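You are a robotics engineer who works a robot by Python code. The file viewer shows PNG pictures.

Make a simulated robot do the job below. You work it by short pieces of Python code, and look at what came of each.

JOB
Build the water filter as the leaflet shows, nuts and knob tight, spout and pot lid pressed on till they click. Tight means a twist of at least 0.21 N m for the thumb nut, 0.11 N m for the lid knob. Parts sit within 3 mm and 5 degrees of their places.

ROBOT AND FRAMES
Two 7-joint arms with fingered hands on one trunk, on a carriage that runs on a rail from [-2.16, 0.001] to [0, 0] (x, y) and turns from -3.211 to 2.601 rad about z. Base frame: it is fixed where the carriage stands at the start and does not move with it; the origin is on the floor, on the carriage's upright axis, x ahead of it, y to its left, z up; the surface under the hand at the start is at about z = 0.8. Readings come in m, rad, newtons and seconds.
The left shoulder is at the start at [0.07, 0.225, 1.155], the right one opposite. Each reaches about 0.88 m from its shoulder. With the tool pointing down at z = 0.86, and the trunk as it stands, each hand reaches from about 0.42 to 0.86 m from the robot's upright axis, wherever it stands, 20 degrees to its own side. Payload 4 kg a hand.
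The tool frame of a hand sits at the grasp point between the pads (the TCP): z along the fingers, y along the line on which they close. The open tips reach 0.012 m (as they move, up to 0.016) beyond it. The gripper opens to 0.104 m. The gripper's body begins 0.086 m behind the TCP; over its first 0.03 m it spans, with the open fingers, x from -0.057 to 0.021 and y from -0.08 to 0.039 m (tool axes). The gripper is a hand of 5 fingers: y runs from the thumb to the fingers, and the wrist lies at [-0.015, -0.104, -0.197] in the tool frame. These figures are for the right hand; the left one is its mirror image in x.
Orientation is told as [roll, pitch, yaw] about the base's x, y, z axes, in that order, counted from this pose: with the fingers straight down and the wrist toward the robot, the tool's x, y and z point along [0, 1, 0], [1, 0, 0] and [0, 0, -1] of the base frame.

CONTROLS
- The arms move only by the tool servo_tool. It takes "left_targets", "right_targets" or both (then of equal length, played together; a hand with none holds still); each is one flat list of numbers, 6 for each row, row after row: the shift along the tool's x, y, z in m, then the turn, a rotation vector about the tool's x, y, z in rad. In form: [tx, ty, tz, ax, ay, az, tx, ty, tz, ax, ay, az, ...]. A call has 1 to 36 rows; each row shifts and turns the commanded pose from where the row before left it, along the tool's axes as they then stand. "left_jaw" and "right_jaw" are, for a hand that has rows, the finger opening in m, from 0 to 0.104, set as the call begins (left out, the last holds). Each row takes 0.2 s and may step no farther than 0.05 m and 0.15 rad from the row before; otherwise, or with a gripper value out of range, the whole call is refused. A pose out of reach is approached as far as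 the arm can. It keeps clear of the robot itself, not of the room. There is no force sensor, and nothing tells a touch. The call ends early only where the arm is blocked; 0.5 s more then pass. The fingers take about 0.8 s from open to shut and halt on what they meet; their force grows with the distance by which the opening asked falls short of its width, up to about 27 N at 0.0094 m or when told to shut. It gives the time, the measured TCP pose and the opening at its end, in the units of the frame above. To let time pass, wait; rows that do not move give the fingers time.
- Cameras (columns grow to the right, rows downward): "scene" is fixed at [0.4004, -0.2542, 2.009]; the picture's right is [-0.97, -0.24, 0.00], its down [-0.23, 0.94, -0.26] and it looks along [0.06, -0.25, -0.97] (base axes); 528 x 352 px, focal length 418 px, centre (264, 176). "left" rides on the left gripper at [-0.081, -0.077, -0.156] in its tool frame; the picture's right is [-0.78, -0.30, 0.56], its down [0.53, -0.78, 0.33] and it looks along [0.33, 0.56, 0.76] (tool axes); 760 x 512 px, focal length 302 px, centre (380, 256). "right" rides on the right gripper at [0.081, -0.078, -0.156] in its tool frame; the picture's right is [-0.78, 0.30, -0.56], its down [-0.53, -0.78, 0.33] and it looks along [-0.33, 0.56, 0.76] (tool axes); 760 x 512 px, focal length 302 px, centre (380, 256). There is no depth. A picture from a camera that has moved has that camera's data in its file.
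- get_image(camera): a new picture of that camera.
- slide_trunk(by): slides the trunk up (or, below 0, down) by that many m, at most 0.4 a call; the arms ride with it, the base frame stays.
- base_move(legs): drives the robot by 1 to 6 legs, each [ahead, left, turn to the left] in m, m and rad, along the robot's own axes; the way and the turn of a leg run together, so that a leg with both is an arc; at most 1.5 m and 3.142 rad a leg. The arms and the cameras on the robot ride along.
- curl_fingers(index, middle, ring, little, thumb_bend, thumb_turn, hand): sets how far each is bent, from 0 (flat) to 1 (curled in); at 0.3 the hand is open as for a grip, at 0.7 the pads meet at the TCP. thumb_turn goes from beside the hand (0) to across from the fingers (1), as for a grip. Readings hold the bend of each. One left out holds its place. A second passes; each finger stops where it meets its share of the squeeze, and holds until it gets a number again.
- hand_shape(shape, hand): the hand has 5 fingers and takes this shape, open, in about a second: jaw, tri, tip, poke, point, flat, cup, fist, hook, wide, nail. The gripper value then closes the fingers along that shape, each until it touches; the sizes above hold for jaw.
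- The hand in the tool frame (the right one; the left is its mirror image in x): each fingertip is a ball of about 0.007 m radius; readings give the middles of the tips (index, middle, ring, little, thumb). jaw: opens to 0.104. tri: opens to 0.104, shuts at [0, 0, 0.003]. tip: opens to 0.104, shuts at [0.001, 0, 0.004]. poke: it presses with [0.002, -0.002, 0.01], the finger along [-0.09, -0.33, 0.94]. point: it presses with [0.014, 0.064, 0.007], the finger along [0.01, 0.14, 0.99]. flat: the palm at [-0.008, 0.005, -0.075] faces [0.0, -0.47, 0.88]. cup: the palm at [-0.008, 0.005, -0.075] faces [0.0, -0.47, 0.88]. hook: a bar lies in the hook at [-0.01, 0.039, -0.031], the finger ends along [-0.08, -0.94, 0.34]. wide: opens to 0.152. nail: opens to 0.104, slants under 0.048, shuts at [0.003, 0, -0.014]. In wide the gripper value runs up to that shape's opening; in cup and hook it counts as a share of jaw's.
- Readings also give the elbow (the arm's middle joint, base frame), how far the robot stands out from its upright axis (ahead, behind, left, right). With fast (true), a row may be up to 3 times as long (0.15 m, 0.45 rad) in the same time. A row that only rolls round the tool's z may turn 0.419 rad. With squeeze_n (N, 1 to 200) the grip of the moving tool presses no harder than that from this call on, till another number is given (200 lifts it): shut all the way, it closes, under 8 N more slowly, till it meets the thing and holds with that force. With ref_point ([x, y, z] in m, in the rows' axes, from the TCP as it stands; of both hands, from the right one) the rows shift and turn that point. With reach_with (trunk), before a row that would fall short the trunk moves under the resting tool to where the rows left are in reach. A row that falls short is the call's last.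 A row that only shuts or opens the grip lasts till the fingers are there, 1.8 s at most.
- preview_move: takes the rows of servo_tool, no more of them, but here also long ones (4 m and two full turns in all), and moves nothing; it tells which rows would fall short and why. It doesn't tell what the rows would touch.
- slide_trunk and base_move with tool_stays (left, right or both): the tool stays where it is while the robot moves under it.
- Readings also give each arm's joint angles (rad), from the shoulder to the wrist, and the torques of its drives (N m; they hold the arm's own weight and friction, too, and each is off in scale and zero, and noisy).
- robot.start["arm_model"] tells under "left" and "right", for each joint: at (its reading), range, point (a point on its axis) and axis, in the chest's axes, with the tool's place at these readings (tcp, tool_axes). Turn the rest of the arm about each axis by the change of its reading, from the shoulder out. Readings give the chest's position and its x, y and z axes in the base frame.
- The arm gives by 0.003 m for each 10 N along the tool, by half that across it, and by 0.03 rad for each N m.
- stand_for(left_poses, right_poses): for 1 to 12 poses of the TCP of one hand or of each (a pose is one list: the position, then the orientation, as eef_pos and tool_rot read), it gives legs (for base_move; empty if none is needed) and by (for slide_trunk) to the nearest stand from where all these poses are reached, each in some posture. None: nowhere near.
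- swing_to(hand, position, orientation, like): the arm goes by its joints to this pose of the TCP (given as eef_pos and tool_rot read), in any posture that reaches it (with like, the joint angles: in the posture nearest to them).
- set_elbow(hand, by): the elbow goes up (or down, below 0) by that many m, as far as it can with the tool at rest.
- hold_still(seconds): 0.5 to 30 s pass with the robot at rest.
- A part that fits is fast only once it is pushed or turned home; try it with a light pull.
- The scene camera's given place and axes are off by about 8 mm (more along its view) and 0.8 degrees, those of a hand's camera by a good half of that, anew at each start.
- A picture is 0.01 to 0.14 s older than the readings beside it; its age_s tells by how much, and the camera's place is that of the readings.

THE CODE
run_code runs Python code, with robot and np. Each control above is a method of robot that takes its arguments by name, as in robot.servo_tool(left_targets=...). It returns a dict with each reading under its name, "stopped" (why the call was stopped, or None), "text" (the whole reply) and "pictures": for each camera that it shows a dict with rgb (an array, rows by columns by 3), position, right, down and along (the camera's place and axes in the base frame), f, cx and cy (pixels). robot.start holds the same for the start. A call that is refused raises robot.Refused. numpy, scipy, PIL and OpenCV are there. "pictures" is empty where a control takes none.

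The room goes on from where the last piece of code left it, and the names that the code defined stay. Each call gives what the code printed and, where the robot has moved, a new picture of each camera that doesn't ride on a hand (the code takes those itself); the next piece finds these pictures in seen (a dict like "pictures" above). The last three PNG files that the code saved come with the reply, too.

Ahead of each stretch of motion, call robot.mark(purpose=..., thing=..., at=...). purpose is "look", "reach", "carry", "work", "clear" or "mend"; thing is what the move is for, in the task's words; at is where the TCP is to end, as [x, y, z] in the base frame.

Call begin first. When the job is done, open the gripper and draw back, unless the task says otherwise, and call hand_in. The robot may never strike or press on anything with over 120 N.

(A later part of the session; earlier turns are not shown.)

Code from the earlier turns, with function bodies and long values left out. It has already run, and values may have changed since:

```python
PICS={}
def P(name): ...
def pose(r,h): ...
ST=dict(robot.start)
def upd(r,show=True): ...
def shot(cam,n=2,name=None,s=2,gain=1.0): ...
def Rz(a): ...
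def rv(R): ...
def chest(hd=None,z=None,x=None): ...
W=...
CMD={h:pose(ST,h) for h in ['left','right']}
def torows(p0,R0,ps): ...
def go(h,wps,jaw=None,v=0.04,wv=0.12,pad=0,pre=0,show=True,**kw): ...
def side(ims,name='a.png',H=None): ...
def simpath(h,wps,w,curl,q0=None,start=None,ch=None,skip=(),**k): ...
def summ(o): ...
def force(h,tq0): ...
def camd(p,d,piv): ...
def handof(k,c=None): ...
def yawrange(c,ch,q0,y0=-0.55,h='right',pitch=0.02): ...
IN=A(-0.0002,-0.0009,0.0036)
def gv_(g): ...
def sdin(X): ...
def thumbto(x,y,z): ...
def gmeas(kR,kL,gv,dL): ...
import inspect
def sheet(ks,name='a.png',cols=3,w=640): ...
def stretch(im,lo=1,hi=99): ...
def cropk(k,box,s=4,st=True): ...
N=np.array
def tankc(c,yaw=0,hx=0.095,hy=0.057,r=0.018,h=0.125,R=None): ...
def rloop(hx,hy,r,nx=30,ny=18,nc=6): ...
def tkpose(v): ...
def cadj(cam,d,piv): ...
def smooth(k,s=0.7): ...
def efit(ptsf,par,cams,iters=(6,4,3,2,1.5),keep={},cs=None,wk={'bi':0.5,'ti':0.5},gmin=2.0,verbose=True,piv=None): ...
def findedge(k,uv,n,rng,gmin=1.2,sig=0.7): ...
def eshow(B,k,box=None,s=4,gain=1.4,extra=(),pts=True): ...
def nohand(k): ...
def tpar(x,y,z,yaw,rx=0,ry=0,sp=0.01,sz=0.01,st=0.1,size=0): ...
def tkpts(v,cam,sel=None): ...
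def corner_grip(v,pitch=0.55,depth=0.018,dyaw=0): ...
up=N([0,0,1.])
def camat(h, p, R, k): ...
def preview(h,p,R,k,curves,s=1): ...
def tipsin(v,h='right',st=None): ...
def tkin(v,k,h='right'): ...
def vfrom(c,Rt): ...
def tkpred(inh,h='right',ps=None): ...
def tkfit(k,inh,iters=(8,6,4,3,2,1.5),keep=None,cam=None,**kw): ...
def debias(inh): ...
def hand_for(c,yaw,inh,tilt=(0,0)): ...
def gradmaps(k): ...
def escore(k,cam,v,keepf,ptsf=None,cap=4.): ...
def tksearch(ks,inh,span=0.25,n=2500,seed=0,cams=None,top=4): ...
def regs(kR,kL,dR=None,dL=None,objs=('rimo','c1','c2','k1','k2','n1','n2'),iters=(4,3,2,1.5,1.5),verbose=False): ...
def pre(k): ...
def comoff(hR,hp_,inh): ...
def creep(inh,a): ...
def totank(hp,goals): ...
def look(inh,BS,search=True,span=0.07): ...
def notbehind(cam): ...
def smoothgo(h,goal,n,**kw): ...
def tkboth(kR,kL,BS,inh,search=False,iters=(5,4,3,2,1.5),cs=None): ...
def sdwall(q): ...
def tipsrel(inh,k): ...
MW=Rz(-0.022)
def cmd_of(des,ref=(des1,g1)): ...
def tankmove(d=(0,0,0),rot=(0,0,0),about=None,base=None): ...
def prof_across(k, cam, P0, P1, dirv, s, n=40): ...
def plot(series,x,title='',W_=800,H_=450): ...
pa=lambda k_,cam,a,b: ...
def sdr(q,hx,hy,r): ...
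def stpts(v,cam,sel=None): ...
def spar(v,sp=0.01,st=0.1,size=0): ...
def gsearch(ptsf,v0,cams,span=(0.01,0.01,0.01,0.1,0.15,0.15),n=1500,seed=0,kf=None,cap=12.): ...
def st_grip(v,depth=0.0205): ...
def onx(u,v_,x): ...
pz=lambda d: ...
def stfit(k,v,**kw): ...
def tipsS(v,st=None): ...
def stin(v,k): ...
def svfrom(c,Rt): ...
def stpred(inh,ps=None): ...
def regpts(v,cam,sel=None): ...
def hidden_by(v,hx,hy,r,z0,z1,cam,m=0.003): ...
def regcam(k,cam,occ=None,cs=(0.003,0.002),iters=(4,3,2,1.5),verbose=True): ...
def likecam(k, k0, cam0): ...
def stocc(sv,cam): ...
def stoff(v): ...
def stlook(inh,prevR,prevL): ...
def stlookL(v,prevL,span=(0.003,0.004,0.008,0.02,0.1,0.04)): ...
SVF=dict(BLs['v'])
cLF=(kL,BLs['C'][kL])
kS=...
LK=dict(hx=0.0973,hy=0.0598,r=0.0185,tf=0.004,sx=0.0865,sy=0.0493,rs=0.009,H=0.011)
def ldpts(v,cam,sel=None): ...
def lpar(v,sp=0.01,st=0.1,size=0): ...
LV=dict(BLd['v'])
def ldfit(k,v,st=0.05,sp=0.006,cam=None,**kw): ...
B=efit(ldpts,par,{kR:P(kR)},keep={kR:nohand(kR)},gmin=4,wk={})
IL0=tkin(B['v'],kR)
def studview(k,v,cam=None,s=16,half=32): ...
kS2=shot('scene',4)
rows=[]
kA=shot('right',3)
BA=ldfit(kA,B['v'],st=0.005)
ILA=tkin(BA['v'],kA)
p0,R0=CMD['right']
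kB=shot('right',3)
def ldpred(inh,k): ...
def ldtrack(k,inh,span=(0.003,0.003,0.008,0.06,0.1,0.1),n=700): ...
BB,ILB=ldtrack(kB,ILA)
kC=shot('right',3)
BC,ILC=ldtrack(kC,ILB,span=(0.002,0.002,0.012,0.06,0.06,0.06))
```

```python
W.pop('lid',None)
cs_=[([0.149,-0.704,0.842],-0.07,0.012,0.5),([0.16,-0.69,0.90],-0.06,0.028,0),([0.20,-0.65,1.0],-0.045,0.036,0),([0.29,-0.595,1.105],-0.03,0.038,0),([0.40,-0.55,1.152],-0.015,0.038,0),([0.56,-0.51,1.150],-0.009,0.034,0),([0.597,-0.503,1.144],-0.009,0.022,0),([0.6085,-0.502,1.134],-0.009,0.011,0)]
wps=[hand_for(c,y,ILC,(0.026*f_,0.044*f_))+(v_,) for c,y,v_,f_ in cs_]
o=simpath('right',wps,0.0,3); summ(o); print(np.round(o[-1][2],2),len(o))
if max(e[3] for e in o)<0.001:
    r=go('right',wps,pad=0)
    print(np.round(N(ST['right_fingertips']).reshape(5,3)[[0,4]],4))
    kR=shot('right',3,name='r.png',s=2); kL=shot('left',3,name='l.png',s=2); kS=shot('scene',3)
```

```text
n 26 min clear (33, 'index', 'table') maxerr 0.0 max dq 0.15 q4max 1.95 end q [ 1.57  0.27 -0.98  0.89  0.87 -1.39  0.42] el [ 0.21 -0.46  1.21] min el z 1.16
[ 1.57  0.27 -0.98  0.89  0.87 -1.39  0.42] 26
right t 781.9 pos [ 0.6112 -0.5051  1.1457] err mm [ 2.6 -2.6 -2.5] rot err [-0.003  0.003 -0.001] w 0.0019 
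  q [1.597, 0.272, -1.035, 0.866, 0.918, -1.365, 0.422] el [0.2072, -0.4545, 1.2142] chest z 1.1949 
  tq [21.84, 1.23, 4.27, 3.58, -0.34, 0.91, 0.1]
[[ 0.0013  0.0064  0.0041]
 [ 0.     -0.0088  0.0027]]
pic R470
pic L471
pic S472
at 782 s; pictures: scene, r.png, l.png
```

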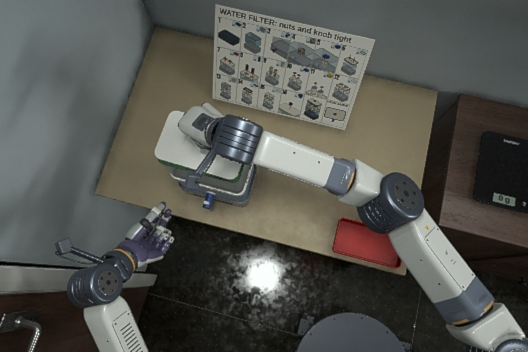

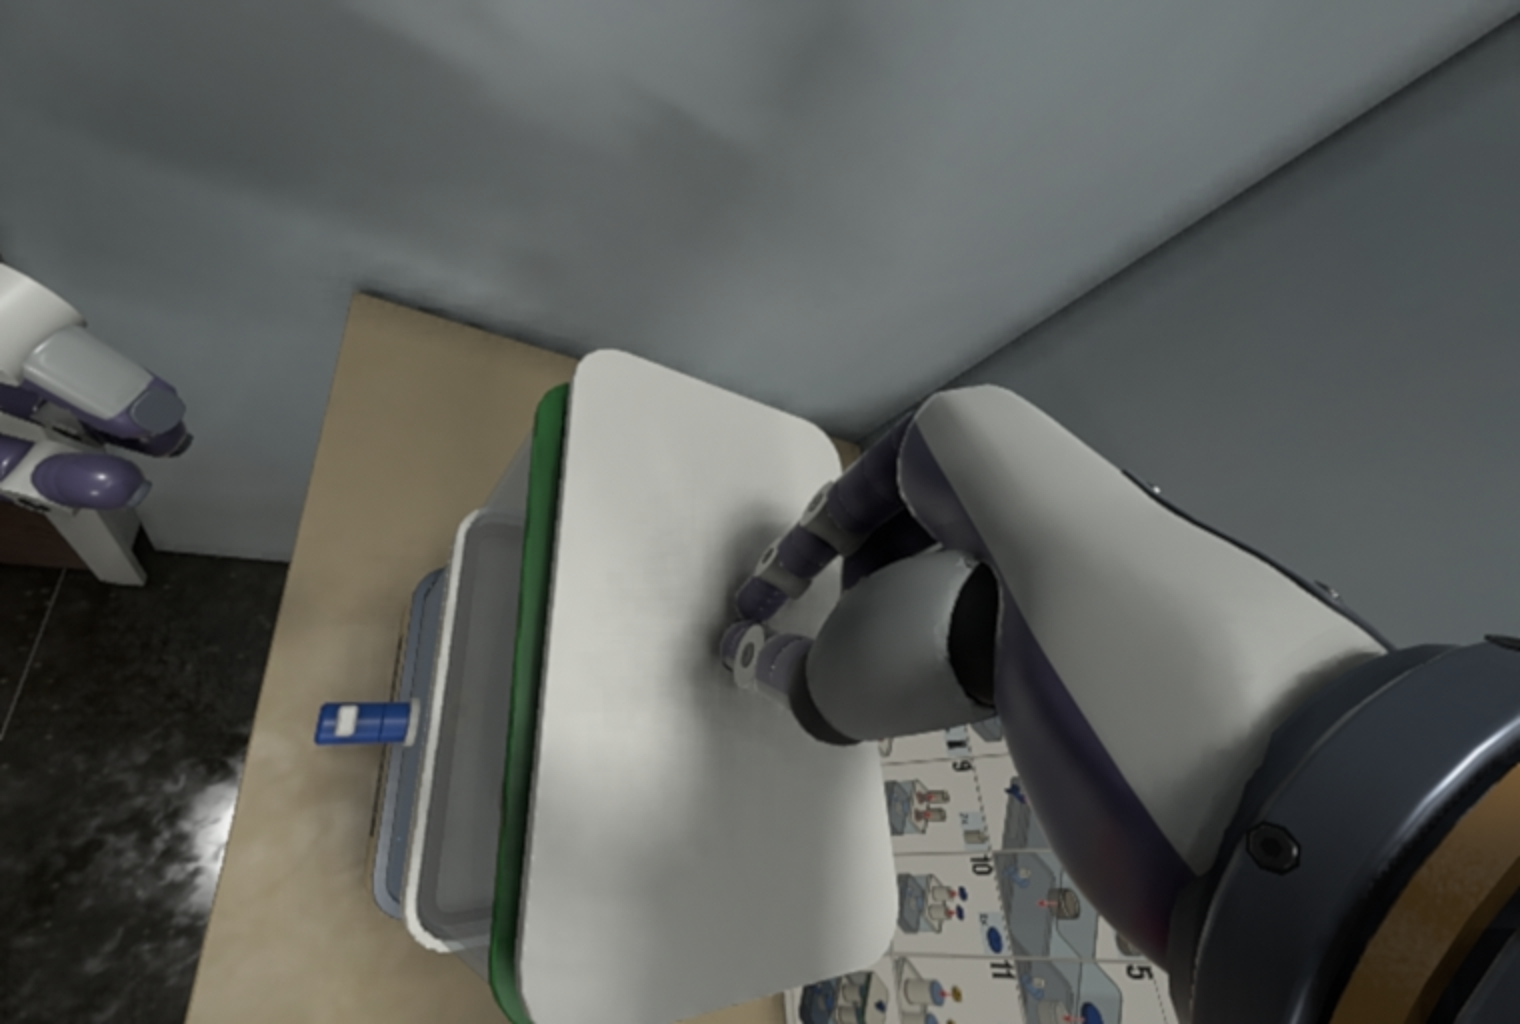

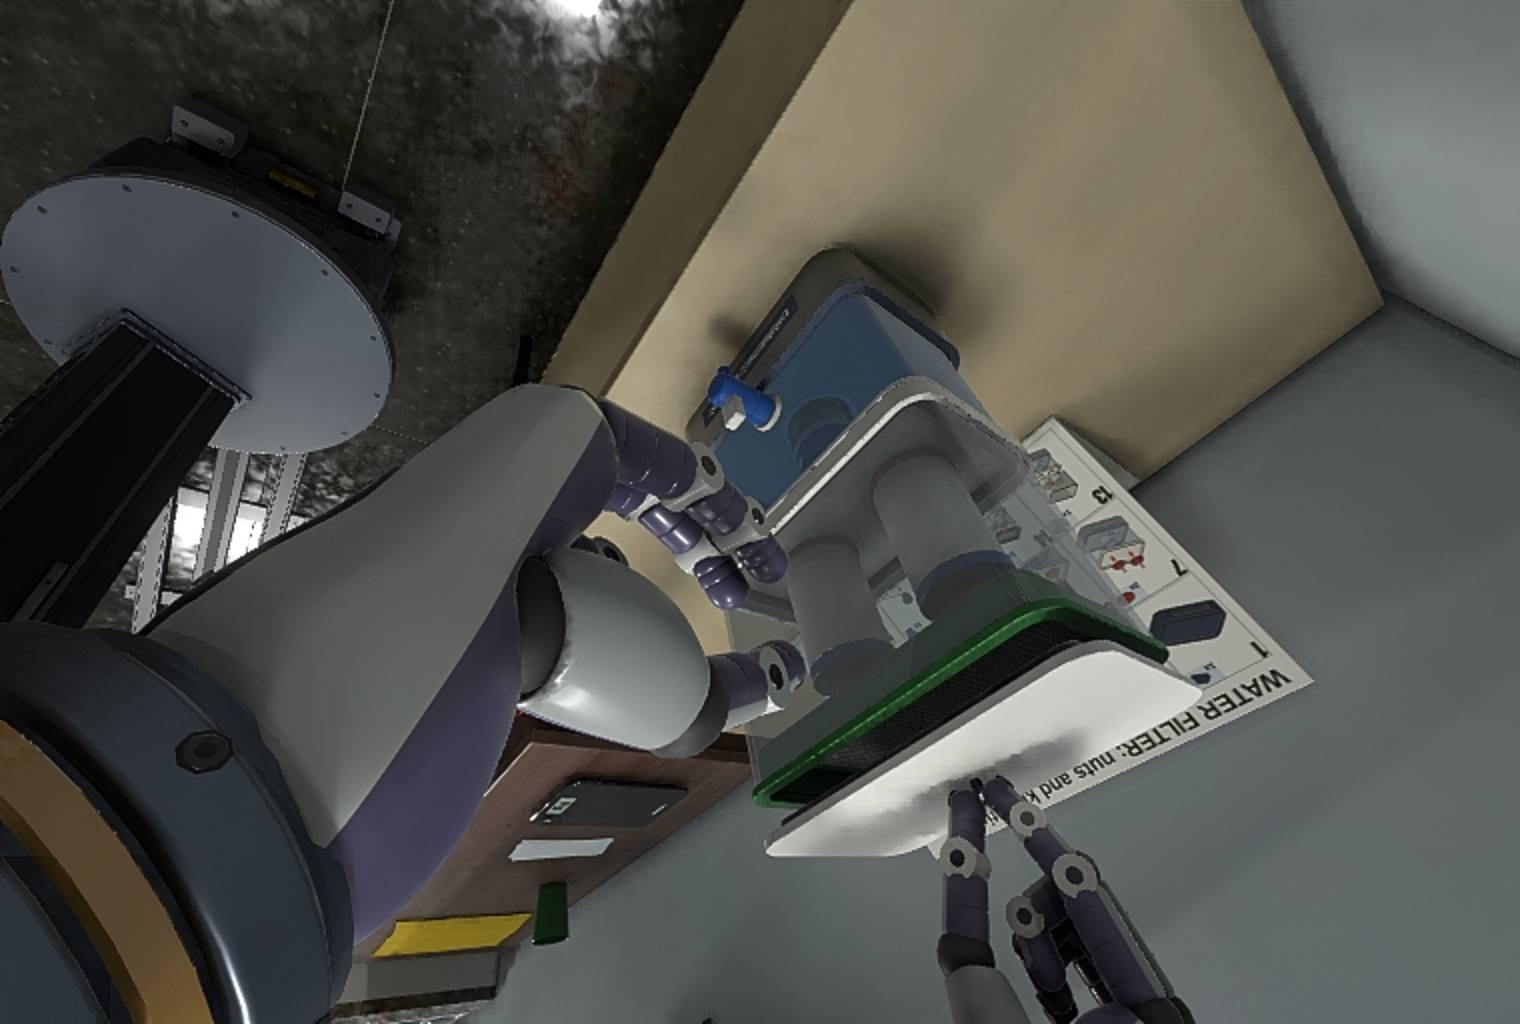

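```python
c462=regcam('L462',likecam('L462',*cLF),stocc(SVF,likecam('L462',*cLF)),cs=(0.002,0.0005))['C']['L462']
Bs=efit(stpts,spar(SVF,sp=0.002,st=0.01),{'L462':c462},keep={'L462':nohand('L462')},gmin=4,wk={},iters=(2,1.5)); SVF=dict(Bs['v'])
def bothpts(v,cam,sel=None):
    new=sel is None
    a=ldpts(v,cam,None if new else sel['a']); b=stpts(SVF,cam,None if new else sel['b']); c=regpts(v,cam,None if new else sel['c'])
    if new:
        hl=hidden_by(v,LK['hx'],LK['hy'],LK['r'],-0.004,0,cam,0.002); hs=hidden_by(v,LK['sx'],LK['sy'],LK['rs'],-0.011,-0.004,cam,0.002); so=stocc(SVF,cam)
        mb=hl(b[0],0,0)&hs(b[0],0,0)&np.isin(b[2],['fo','fb','fi']); mc_=hl(c[0],0,0)&so(c[0],0,0)&np.isin(c[2],['ro','ri','v'])
        sel=dict(a=a[3],b=b[3],c=c[3],mb=mb,mc=mc_)
    return np.vstack([a[0],b[0],c[0]]),np.vstack([a[1],b[1],c[1]]),np.r_[a[2],np.where(sel['mb'],np.char.add('s',b[2]),'x'),np.where(sel['mc'],c[2],'x')],sel
def ldoff(v):
    c,Rt=tkpose(v); cs_,Rs=tkpose(SVF); cor=N([[sx*0.083,sy*0.046,-LK['H']] for sx,sy in [(-1,1),(1,1),(1,-1),(-1,-1)]])
    print('skirt corners vs strainer mouth (mm):',np.round((cor@Rt.T+c-(cs_+(cor*[1,1,0])@Rs.T))*1e3,1).tolist())
def ldboth(kR,kL,inh,cR0,cL0,span=(0.004,0.004,0.004,0.05,0.05,0.04)):
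    hp=handof(kR,cR0); v=vfrom(hp[0]+hp[1]@inh[0],hp[1]@inh[1]); v.update(LK)
    v=gsearch(ldpts,v,{kL:cL0},span=span,n=500,cap=25.)
    kf_={kR:nohand(kR),kL:(lambda X,uv,K,a=nohand(kL): a(X,uv,K)|(K=='fb'))}
    B=efit(bothpts,lpar(v,sp=0.005,st=0.05),{kL:cL0},keep=kf_,cs={kL:(0.002,0.001)},gmin=4,wk={'ri':0.5},iters=(3,2,1.5),piv=N([0.6087,-0.502,1.1]),verbose=False); ldoff(B['v'])
    v=B['v']; c_,Rt_=tkpose(v); hR=Rt_@inh[1].T
    B2=efit(bothpts,lpar(v,sp=0.005,st=0.05),{kL:B['C'][kL],kR:cR0},keep=kf_,cs={kL:(0.002,0.001),kR:(0.004,0.006)},gmin=4,wk={'ri':0.5},iters=(7,5,3,2,1.5),piv=N([0.6087,-0.502,1.1])); ldoff(B2['v'])
    hp=handof(kR,B2['C'][kR]); c_,Rt_=tkpose(B2['v']); inh=(hp[1].T@(c_-hp[0]),hp[1].T@Rt_); print('lid centre in hand',np.round(inh[0],4),'rot',np.round(rv(inh[1]@IL0[1].T),3))
    return B2,inh,hp
dR=N([0.0005,0.0008,-0.001,0.001,0.002,0.021]); cR0=camd(P(kR),dR,N([0.61,-0.502,1.04])); cL0=likecam(kL,'L462',c462)
BD,ILD,hp=ldboth(kR,kL,ILC,cR0,cL0)
eshow(BD,kL,s=6,box=(360,280,620,440)).save('a.png'); eshow(BD,kR,s=3.2,box=(170,160,470,512)).save('b.png')
```

```text
x=0.6087(0.0)
{'L462': (112, 0.22)}
L462 [-0.0001  0.0002  0.0002  0.      0.      0.    ]
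x=0.6090(0.2) y=-0.5009(0.4) z=1.1078(0.2) yaw=0.0096(2.6) rx=0.0002(1.1) ry=-0.0003(1.1)
{'L462': (300, 0.22)}
[3183, 3126, 3082, 2978] [-0.0028  0.0019 -0.0006 -0.0221  0.0124  0.0191]
skirt corners vs strainer mouth (mm): [[0.1, -2.3, 12.2], [0.1, -6.8, 8.8], [-2.4, -6.8, 8.3], [-2.4, -2.3, 11.7]]
x=0.6085(0.2) y=-0.5048(0.1) z=1.1294(0.1) yaw=-0.0227(1.8) rx=0.0067(1.6) ry=0.0203(1.2)
{'L471': (423, 0.23), 'R470': (181, 0.22)}
L471 [ 0.0001  0.0002  0.0002 -0.0002 -0.     -0.0004]
R470 [-0.0003 -0.0012 -0.0043  0.0071 -0.0063  0.0022]
skirt corners vs strainer mouth (mm): [[0.8, -1.2, 12.6], [0.7, -6.5, 9.2], [-2.3, -6.5, 8.6], [-2.2, -1.1, 12.0]]
lid centre in hand [ 0.0005 -0.004   0.0106] rot [ 0.07  -0.007  0.089]
at 782 s; pictures: a.png, b.png
```

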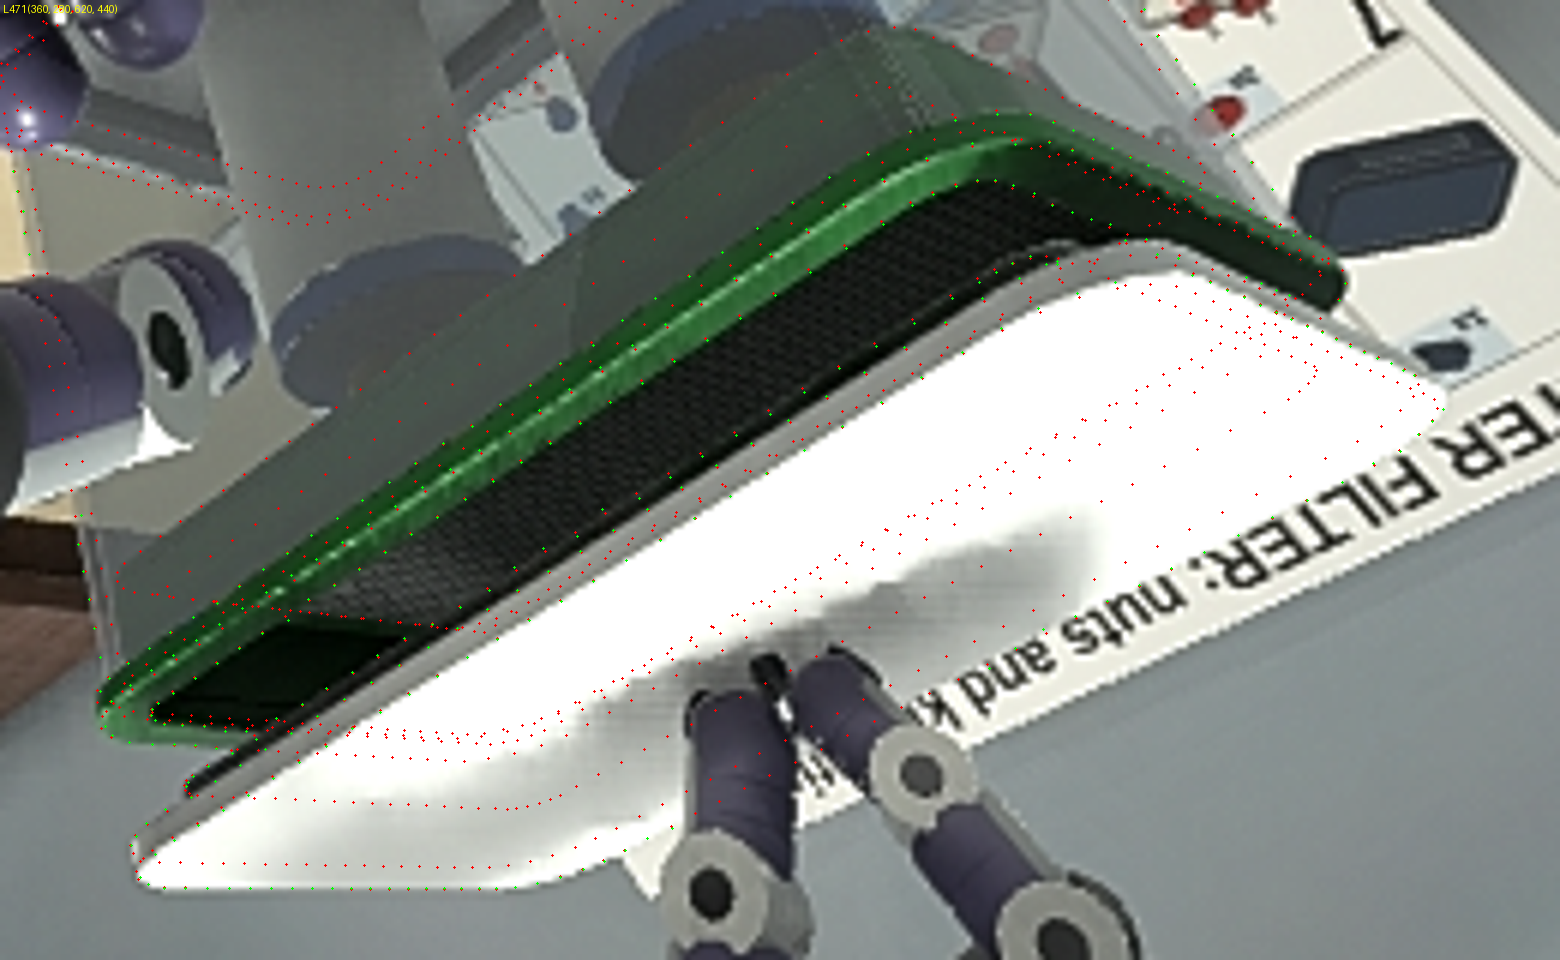

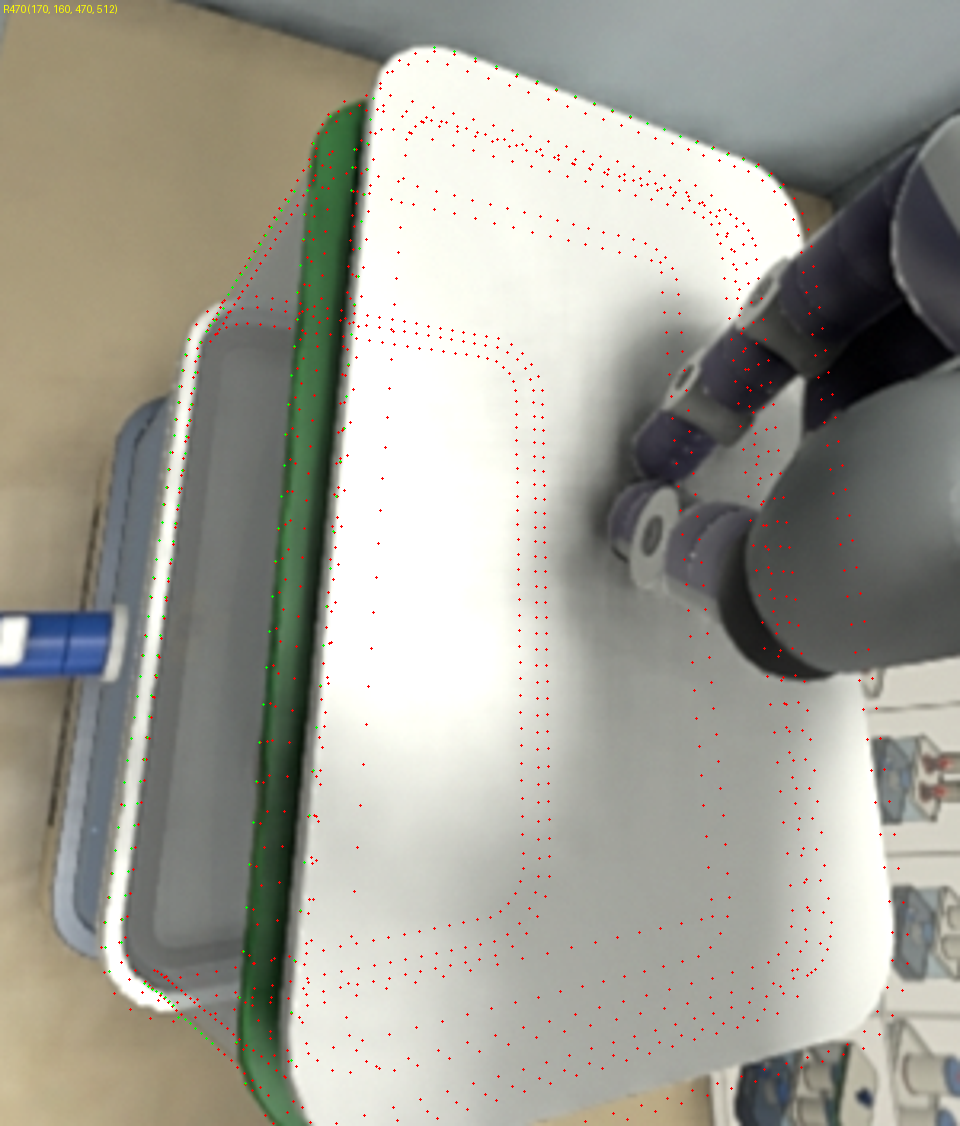

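```python
def ldL(kL,v,cL0,span=(0.003,0.003,0.003,0.03,0.03,0.02)):
    v=gsearch(ldpts,v,{kL:cL0},span=span,n=400,cap=25.)
    kf_={kL:(lambda X,uv,K,a=nohand(kL): a(X,uv,K)|(K=='fb'))}
    B=efit(bothpts,lpar(v,sp=0.005,st=0.05),{kL:cL0},keep=kf_,cs={kL:(0.002,0.001)},gmin=4,wk={'ri':0.5},iters=(3,2,1.5),piv=N([0.6087,-0.502,1.1])); ldoff(B['v']); return B
BD=ldL(kL,BD['v'],cL0)
def lidcmd(v,dz,dxy=(0,0)):
    c,Rt=tkpose(v); cs_,Rs=tkpose(SVF); tgt=cs_+N([dxy[0],dxy[1],LK['H']+dz]); M=Rz(SVF['yaw'])@Rt.T
    tcp=c+Rt[:,2]*0.014; d=tgt+M@(tcp-c)-tcp; p0,R0=CMD['right']
    vg=vfrom(tgt,M@Rt); vg.update(LK)
    return (p0+MW@d, MW@M@MW.T@R0),vg
goal,vg=lidcmd(BD['v'],0.002); print(goal[0]-CMD['right'][0],rv(goal[1]@CMD['right'][1].T))
r=smoothgo('right',goal,5,pad=0)
kLp,cLp=kL,BD['C'][kL]; kL=shot('left',3)
BD=ldL(kL,vg,likecam(kL,kLp,cLp))
eshow(BD,kL,s=6,box=(360,280,620,440),gain=1.1).save('a.png')
```

```text
[3239, 3195, 3186, 3173] [ 0.0029  0.0022  0.0005 -0.0139  0.0083  0.0065]
x=0.6113(0.3) y=-0.5033(0.6) z=1.1297(0.2) yaw=-0.0281(4.0) rx=0.0094(1.6) ry=0.0250(1.5)
{'L471': (417, 0.2)}
L471 [ 0.     -0.0001 -0.0001 -0.      0.0001  0.    ]
skirt corners vs strainer mouth (mm): [[3.8, 0.8, 13.4], [3.7, -5.5, 9.2], [0.2, -5.4, 8.4], [0.3, 0.8, 12.6]]
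[-0.0026  0.0026 -0.0089] [-0.0102 -0.0247  0.0378]
right t 783.7 pos [ 0.6064 -0.5021  1.1369] err mm [ 0.4 -2.2 -2.4] rot err [ 0.002  0.007 -0.004] w 0.0018 
  q [1.56, 0.311, -1.028, 0.948, 0.918, -1.347, 0.424] el [0.1983, -0.467, 1.2003] chest z 1.1949 
  tq [22.4, 0.61, 4.75, 3.62, -0.4, 0.93, 0.08]
pic L473
[3483, 3478, 3457, 3415] [-0.0013 -0.0017  0.0006 -0.0104  0.0072  0.0146]
x=0.6082(0.3) y=-0.5000(0.7) z=1.1216(0.3) yaw=0.0086(4.1) rx=0.0056(1.8) ry=0.0073(1.6)
{'L473': (373, 0.18)}
L473 [-0.0001 -0.     -0.0001 -0.0004  0.     -0.0002]
skirt corners vs strainer mouth (mm): [[-0.8, 1.1, 3.7], [-0.8, 0.9, 2.4], [-0.9, 0.9, 1.9], [-0.9, 1.1, 3.2]]
at 784 s; pictures: scene, a.png
```

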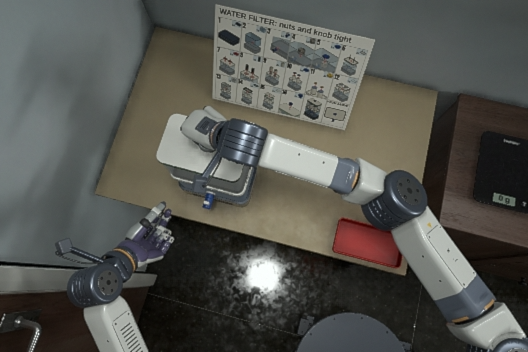

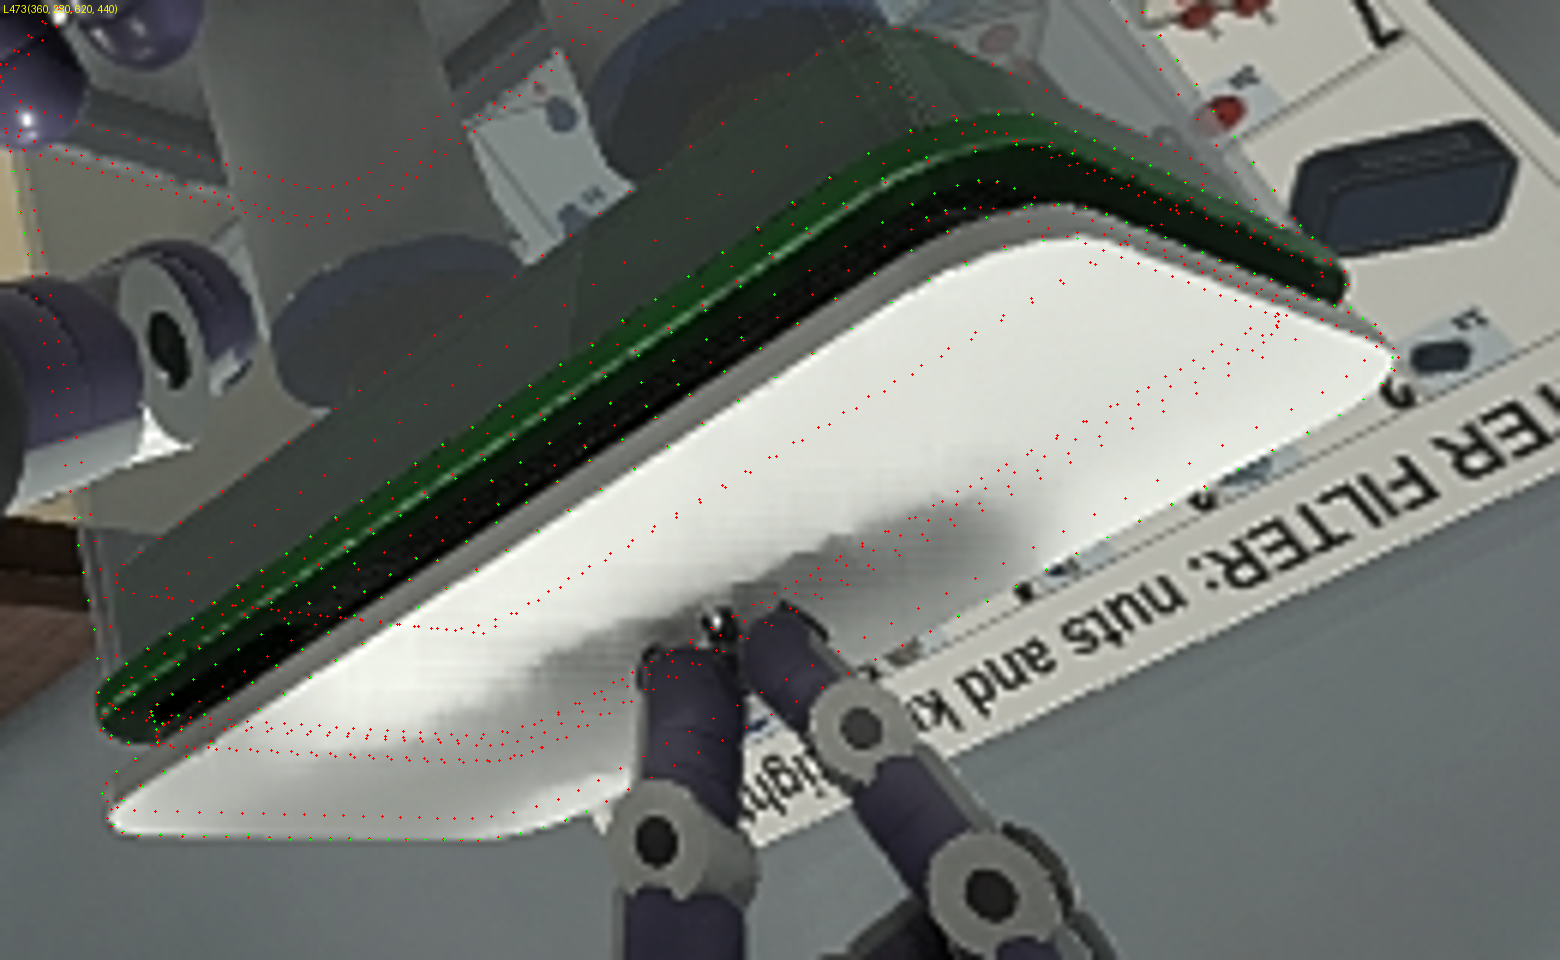

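```python
kR=shot('right',3)
Bq,ILq=ldtrack(kR,ILC,span=(0.002,0.002,0.003,0.06,0.04,0.04))
def camfromobj(k,vread,vmodel):
    c1,R1=tkpose(vread); c2,R2=tkpose(vmodel); M=R2@R1.T; c=dict(P(k)); c['position']=c2+M@(N(c['position'])-c1)
    for a in ('right','down','along'): c[a]=M@N(c[a])
    return c
def ldjoint(kR,kL,BD,Bq):
    cR1=camfromobj(kR,Bq['v'],BD['v'])
    kf_={kR:(lambda X,uv,K,a=nohand(kR): a(X,uv,K)&(K!='v')),kL:(lambda X,uv,K,a=nohand(kL): (a(X,uv,K)|(K=='fb'))&(K!='bo'))}
    B2=efit(bothpts,lpar(BD['v'],sp=0.005,st=0.05),{kL:BD['C'][kL],kR:cR1},keep=kf_,cs={kL:(0.002,0.001),kR:(0.004,0.015)},gmin=4,wk={'ri':0.5},iters=(3,3,2,1.5,1.5),piv=N([0.6087,-0.502,1.12])); ldoff(B2['v']); return B2
B2=ldjoint(kR,kL,BD,Bq)
eshow(B2,kR,s=3.6,box=(170,160,470,512),gain=1.2).save('b.png')
```

```text
pic R474
[713, 704, 704, 703] [ 0.0004  0.0023  0.0028 -0.0262 -0.0025  0.0298]
x=0.6069(1.2) y=-0.4999(0.3) z=1.1253(1.6) yaw=-0.0095(9.0) rx=0.0119(10.2) ry=0.0127(28.8)
{'R474': (59, 0.1)}
lid centre in hand [ 0.0023 -0.0012  0.0115] rot [0.085 0.007 0.089]
x=0.6083(0.2) y=-0.4999(0.1) z=1.1216(0.1) yaw=0.0122(1.9) rx=0.0054(1.5) ry=0.0069(1.2)
{'L473': (356, 0.19), 'R474': (158, 0.14)}
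L473 [-0.      0.     -0.     -0.0003  0.0002  0.0001]
R474 [ 0.0008  0.0003  0.001  -0.0058  0.018  -0.0018]
skirt corners vs strainer mouth (mm): [[-0.9, 0.9, 3.7], [-0.9, 1.3, 2.5], [-0.7, 1.3, 2.0], [-0.7, 0.9, 3.2]]
at 784 s; pictures: b.png
```

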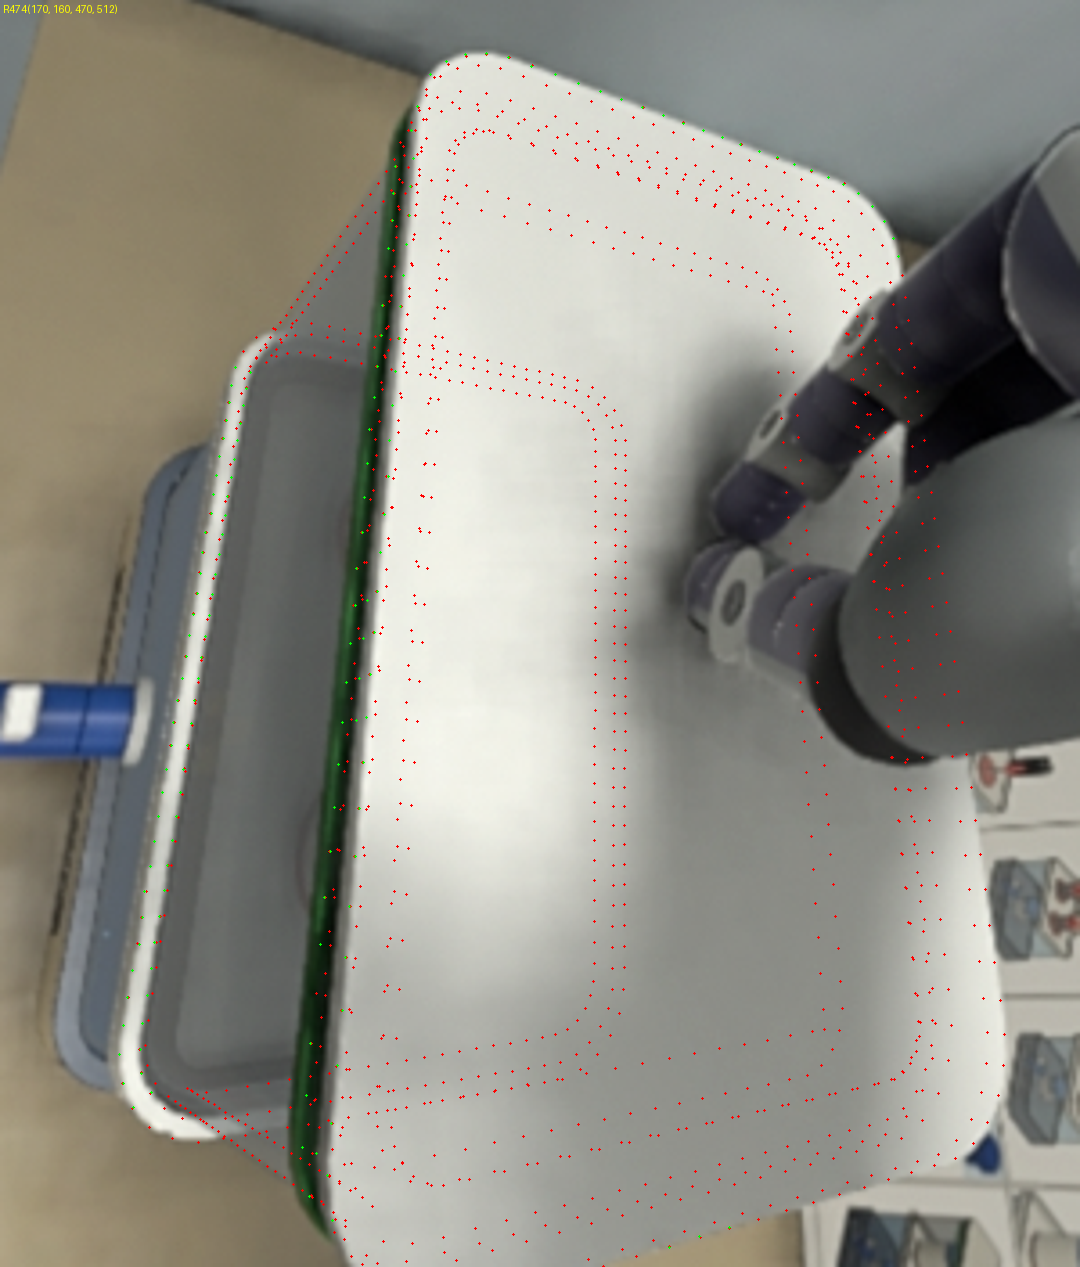

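```python
goal,vg=lidcmd(B2['v'],0.0015,(0,0.0003)); g2_,vg=lidcmd(B2['v'],-0.004,(0,0.0003))
tq_=N(ST['right_joint torques'])
r=go('right',[(goal[0],goal[1],0.0015),(g2_[0],g2_[1],0.002)],pad=0)
print('F',force('right',tq_))
kLp,cLp=kL,B2['C'][kL]; kL=shot('left',3)
BD=ldL(kL,vg,likecam(kL,kLp,cLp),span=(0.002,0.002,0.004,0.02,0.06,0.04))
eshow(BD,kL,s=6,box=(360,280,620,440),gain=1.1).save('a.png')
```

```text
right t 785.3 pos [ 0.609  -0.5037  1.1309] err mm [ 2.4 -3.1 -1.6] rot err [ 0.     0.002 -0.002] w 0.0014 
  q [1.545, 0.319, -1.03, 0.967, 0.906, -1.332, 0.435] el [0.1965, -0.4683, 1.1955] chest z 1.1949 
  tq [21.91, 1.29, 5.11, 3.28, -0.31, 1.02, 0.02]
F [-0.0852  0.8734  0.4252]
pic L475
[3637, 3633, 3611, 3590] [ 0.0004 -0.0006 -0.0001  0.0053 -0.0026 -0.01  ]
x=0.6100(0.3) y=-0.4996(0.7) z=1.1152(0.3) yaw=0.0005(4.0) rx=-0.0017(1.8) ry=-0.0125(1.7)
{'L475': (354, 0.2)}
L475 [-0.     -0.0001  0.     -0.0001  0.0003  0.0003]
skirt corners vs strainer mouth (mm): [[1.6, 2.1, -4.7], [1.6, 0.6, -2.6], [0.7, 0.6, -2.5], [0.8, 2.1, -4.5]]
at 785 s; pictures: scene, a.png
```

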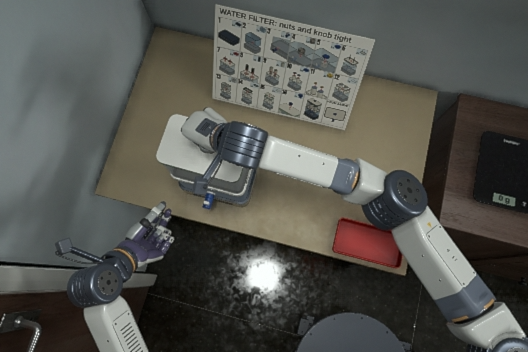

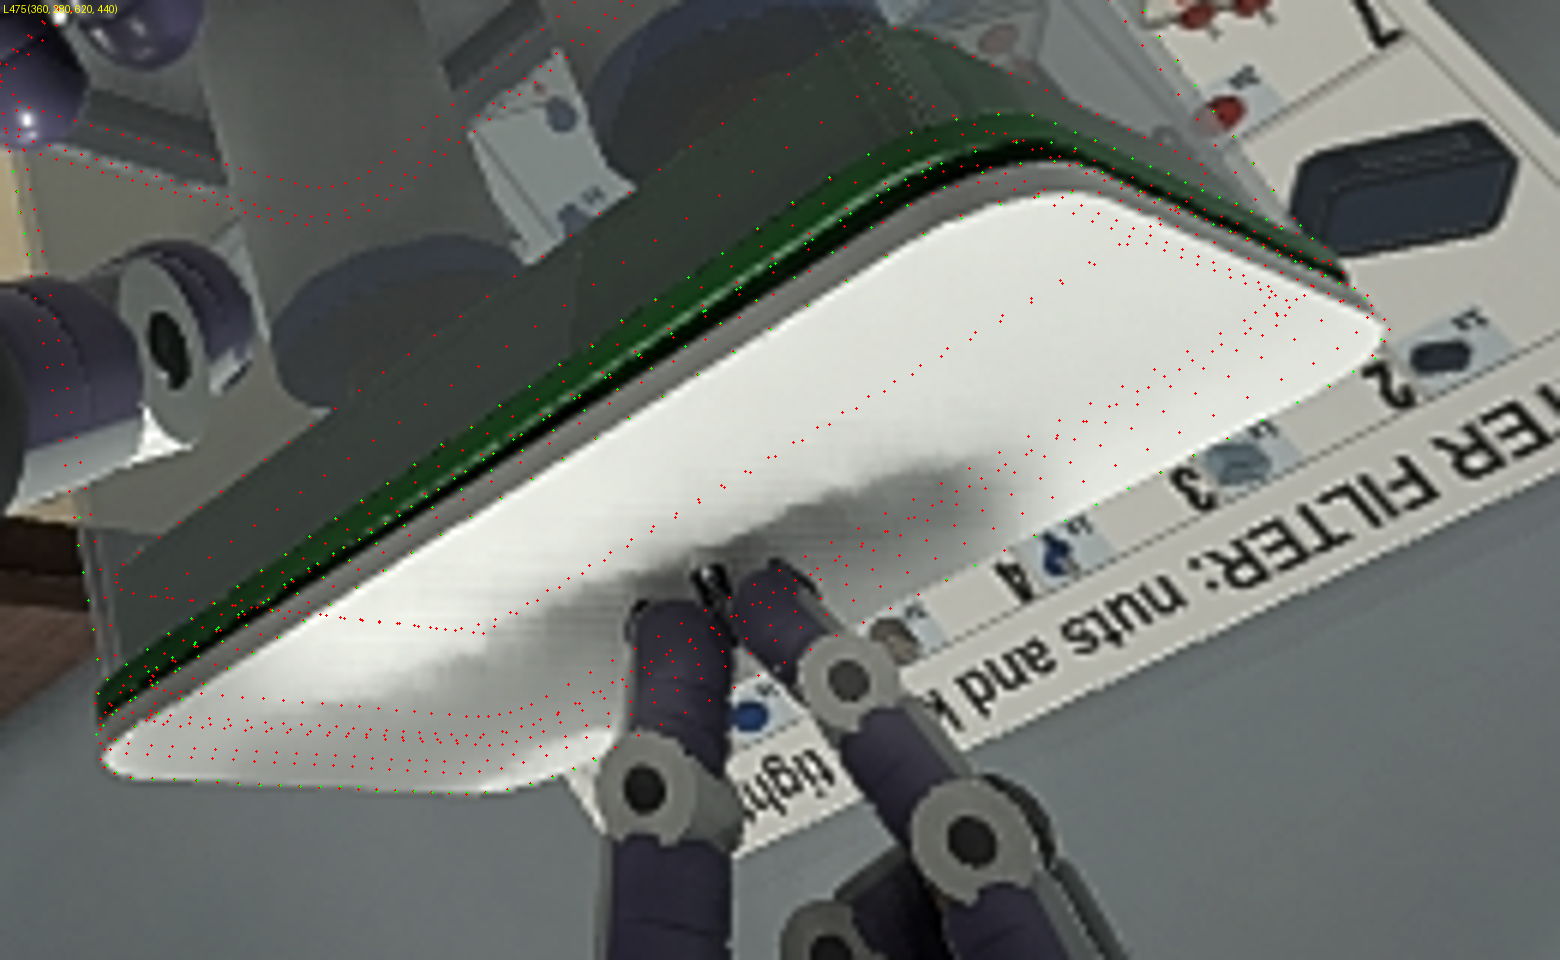

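```python
p0,R0=CMD['right']
r=go('right',[(p0+N([-0.0005,-0.0003,-0.0037]),R0,0.002)],pad=0)
print('F',force('right',tq_))
kLp,cLp=kL,BD['C'][kL]; kL=shot('left',3); vg=dict(BD['v']); vg['z']-=0.0033; vg['ry']=-0.004
BD=ldL(kL,vg,likecam(kL,kLp,cLp),span=(0.002,0.002,0.003,0.02,0.04,0.03))
eshow(BD,kL,s=6,box=(360,280,620,440),gain=1.1,pts=False).save('a.png')
```

```text
right t 785.8 pos [ 0.6083 -0.5029  1.128 ] err mm [ 2.2 -2.  -0.8] rot err [ 0.001 -0.001 -0.002] w 0.0014 
  q [1.538, 0.323, -1.03, 0.976, 0.904, -1.328, 0.438] el [0.1957, -0.4702, 1.1928] chest z 1.195 
  tq [20.39, 1.4, 4.53, 3.2, -0.39, 0.8, 0.04]
F [0.1795 0.8136 2.4352]
pic L476
[3566, 3542, 3502, 3494] [-0.0018 -0.0016  0.0009  0.0007  0.0027  0.005 ]
x=0.6090(0.3) y=-0.5011(0.7) z=1.1129(0.3) yaw=-0.0050(3.8) rx=-0.0030(1.9) ry=-0.0006(1.7)
{'L476': (322, 0.17)}
L476 [ 0.0003  0.0002  0.0002  0.0002  0.     -0.0001]
skirt corners vs strainer mouth (mm): [[0.7, 1.0, -6.1], [0.7, -1.4, -6.0], [-0.7, -1.4, -5.7], [-0.7, 1.0, -5.8]]
at 786 s; pictures: scene, a.png
```

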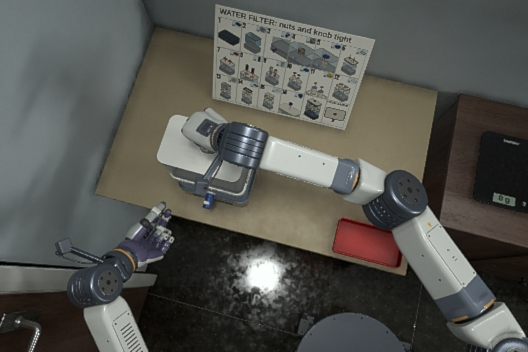

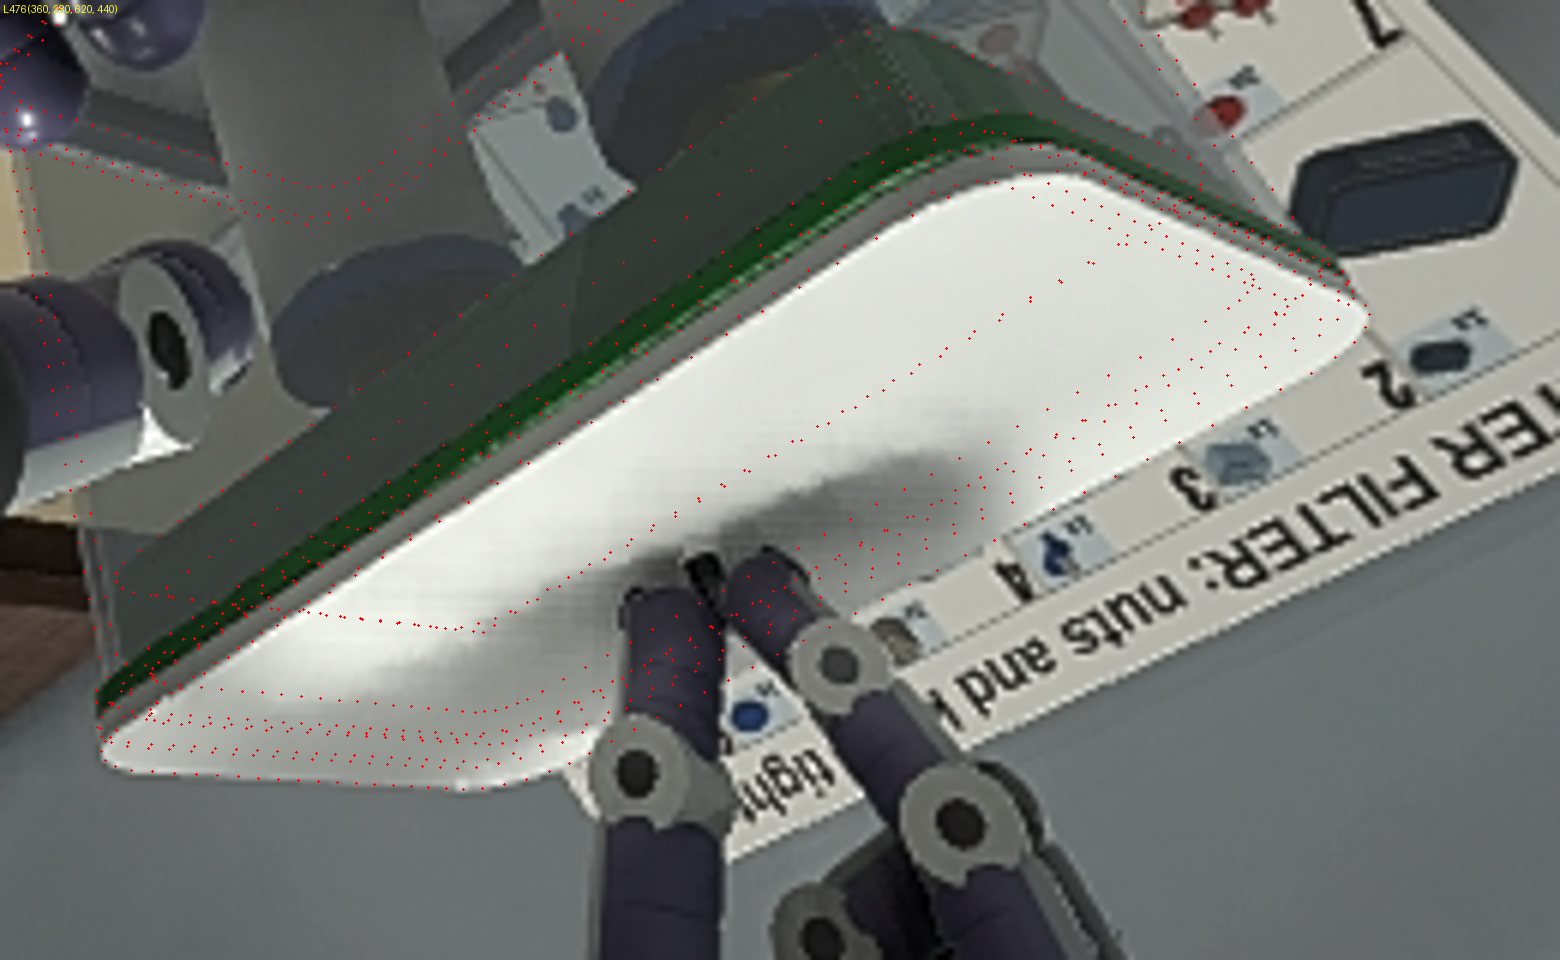

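```python
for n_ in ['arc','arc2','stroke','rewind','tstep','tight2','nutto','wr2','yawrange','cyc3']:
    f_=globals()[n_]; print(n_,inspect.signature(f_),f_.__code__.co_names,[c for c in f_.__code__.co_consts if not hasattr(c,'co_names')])
print(IN)
import dis; print(dis.code_info(torows)[-600:])
KN=N([0.609,-0.5015,1.137])
for z_ in (1.195,1.23):
    print(z_,yawrange(KN,chest(-0.503,z_),N(ST['right_joint angles'])))
```

```text
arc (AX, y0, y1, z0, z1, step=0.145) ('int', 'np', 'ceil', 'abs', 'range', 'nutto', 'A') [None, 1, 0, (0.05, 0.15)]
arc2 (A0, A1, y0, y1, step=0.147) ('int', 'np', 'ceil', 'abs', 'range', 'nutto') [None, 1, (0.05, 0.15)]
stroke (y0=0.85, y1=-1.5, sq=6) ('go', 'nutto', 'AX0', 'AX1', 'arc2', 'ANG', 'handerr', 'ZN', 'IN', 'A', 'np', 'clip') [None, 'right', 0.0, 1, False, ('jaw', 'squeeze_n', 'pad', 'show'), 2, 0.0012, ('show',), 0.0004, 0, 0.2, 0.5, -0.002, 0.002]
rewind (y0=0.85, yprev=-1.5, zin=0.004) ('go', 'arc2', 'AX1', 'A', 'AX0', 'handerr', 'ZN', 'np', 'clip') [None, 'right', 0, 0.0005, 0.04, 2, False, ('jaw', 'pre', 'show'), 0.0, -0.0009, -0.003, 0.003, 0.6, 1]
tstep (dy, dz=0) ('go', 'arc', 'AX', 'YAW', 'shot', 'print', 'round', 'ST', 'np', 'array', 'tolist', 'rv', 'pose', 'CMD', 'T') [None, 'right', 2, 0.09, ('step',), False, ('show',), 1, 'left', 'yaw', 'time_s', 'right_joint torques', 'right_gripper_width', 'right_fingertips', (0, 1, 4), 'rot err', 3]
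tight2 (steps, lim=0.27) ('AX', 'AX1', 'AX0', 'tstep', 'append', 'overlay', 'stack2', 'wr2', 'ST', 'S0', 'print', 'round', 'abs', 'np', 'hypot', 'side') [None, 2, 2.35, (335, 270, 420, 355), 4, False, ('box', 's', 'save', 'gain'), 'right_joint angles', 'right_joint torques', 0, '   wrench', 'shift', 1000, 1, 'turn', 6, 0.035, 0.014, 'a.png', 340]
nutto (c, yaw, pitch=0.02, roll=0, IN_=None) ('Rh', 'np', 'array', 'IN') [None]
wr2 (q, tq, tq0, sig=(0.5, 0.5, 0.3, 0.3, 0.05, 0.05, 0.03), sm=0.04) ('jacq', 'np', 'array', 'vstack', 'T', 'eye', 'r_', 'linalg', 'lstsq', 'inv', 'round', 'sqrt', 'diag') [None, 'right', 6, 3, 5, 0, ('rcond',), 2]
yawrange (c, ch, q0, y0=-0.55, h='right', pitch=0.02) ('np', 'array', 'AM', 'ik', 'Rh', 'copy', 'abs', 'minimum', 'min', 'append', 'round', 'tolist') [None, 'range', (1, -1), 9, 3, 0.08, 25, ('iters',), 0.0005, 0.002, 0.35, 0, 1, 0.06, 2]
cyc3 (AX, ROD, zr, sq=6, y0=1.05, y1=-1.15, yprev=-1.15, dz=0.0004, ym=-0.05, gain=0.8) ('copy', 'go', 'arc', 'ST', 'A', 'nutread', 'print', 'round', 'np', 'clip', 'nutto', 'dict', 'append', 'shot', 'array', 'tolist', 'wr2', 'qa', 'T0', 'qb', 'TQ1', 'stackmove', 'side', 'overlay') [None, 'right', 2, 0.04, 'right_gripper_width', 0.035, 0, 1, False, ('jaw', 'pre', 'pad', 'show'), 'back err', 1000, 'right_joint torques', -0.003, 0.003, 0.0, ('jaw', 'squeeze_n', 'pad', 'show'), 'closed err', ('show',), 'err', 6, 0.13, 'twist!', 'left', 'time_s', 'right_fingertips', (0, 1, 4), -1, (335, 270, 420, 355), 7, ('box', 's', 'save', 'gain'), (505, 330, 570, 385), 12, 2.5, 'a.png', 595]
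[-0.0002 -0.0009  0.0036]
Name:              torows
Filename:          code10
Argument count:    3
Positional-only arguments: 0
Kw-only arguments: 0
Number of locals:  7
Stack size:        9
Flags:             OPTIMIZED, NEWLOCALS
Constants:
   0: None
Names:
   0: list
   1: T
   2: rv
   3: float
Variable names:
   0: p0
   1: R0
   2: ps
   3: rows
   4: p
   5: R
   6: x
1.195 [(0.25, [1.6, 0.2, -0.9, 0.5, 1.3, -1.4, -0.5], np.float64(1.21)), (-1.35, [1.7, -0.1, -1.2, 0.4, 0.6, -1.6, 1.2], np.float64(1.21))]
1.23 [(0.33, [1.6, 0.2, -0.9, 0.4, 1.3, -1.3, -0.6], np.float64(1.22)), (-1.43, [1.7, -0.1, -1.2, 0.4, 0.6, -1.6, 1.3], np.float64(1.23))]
at 786 s; pictures: none, as the robot has not moved
```

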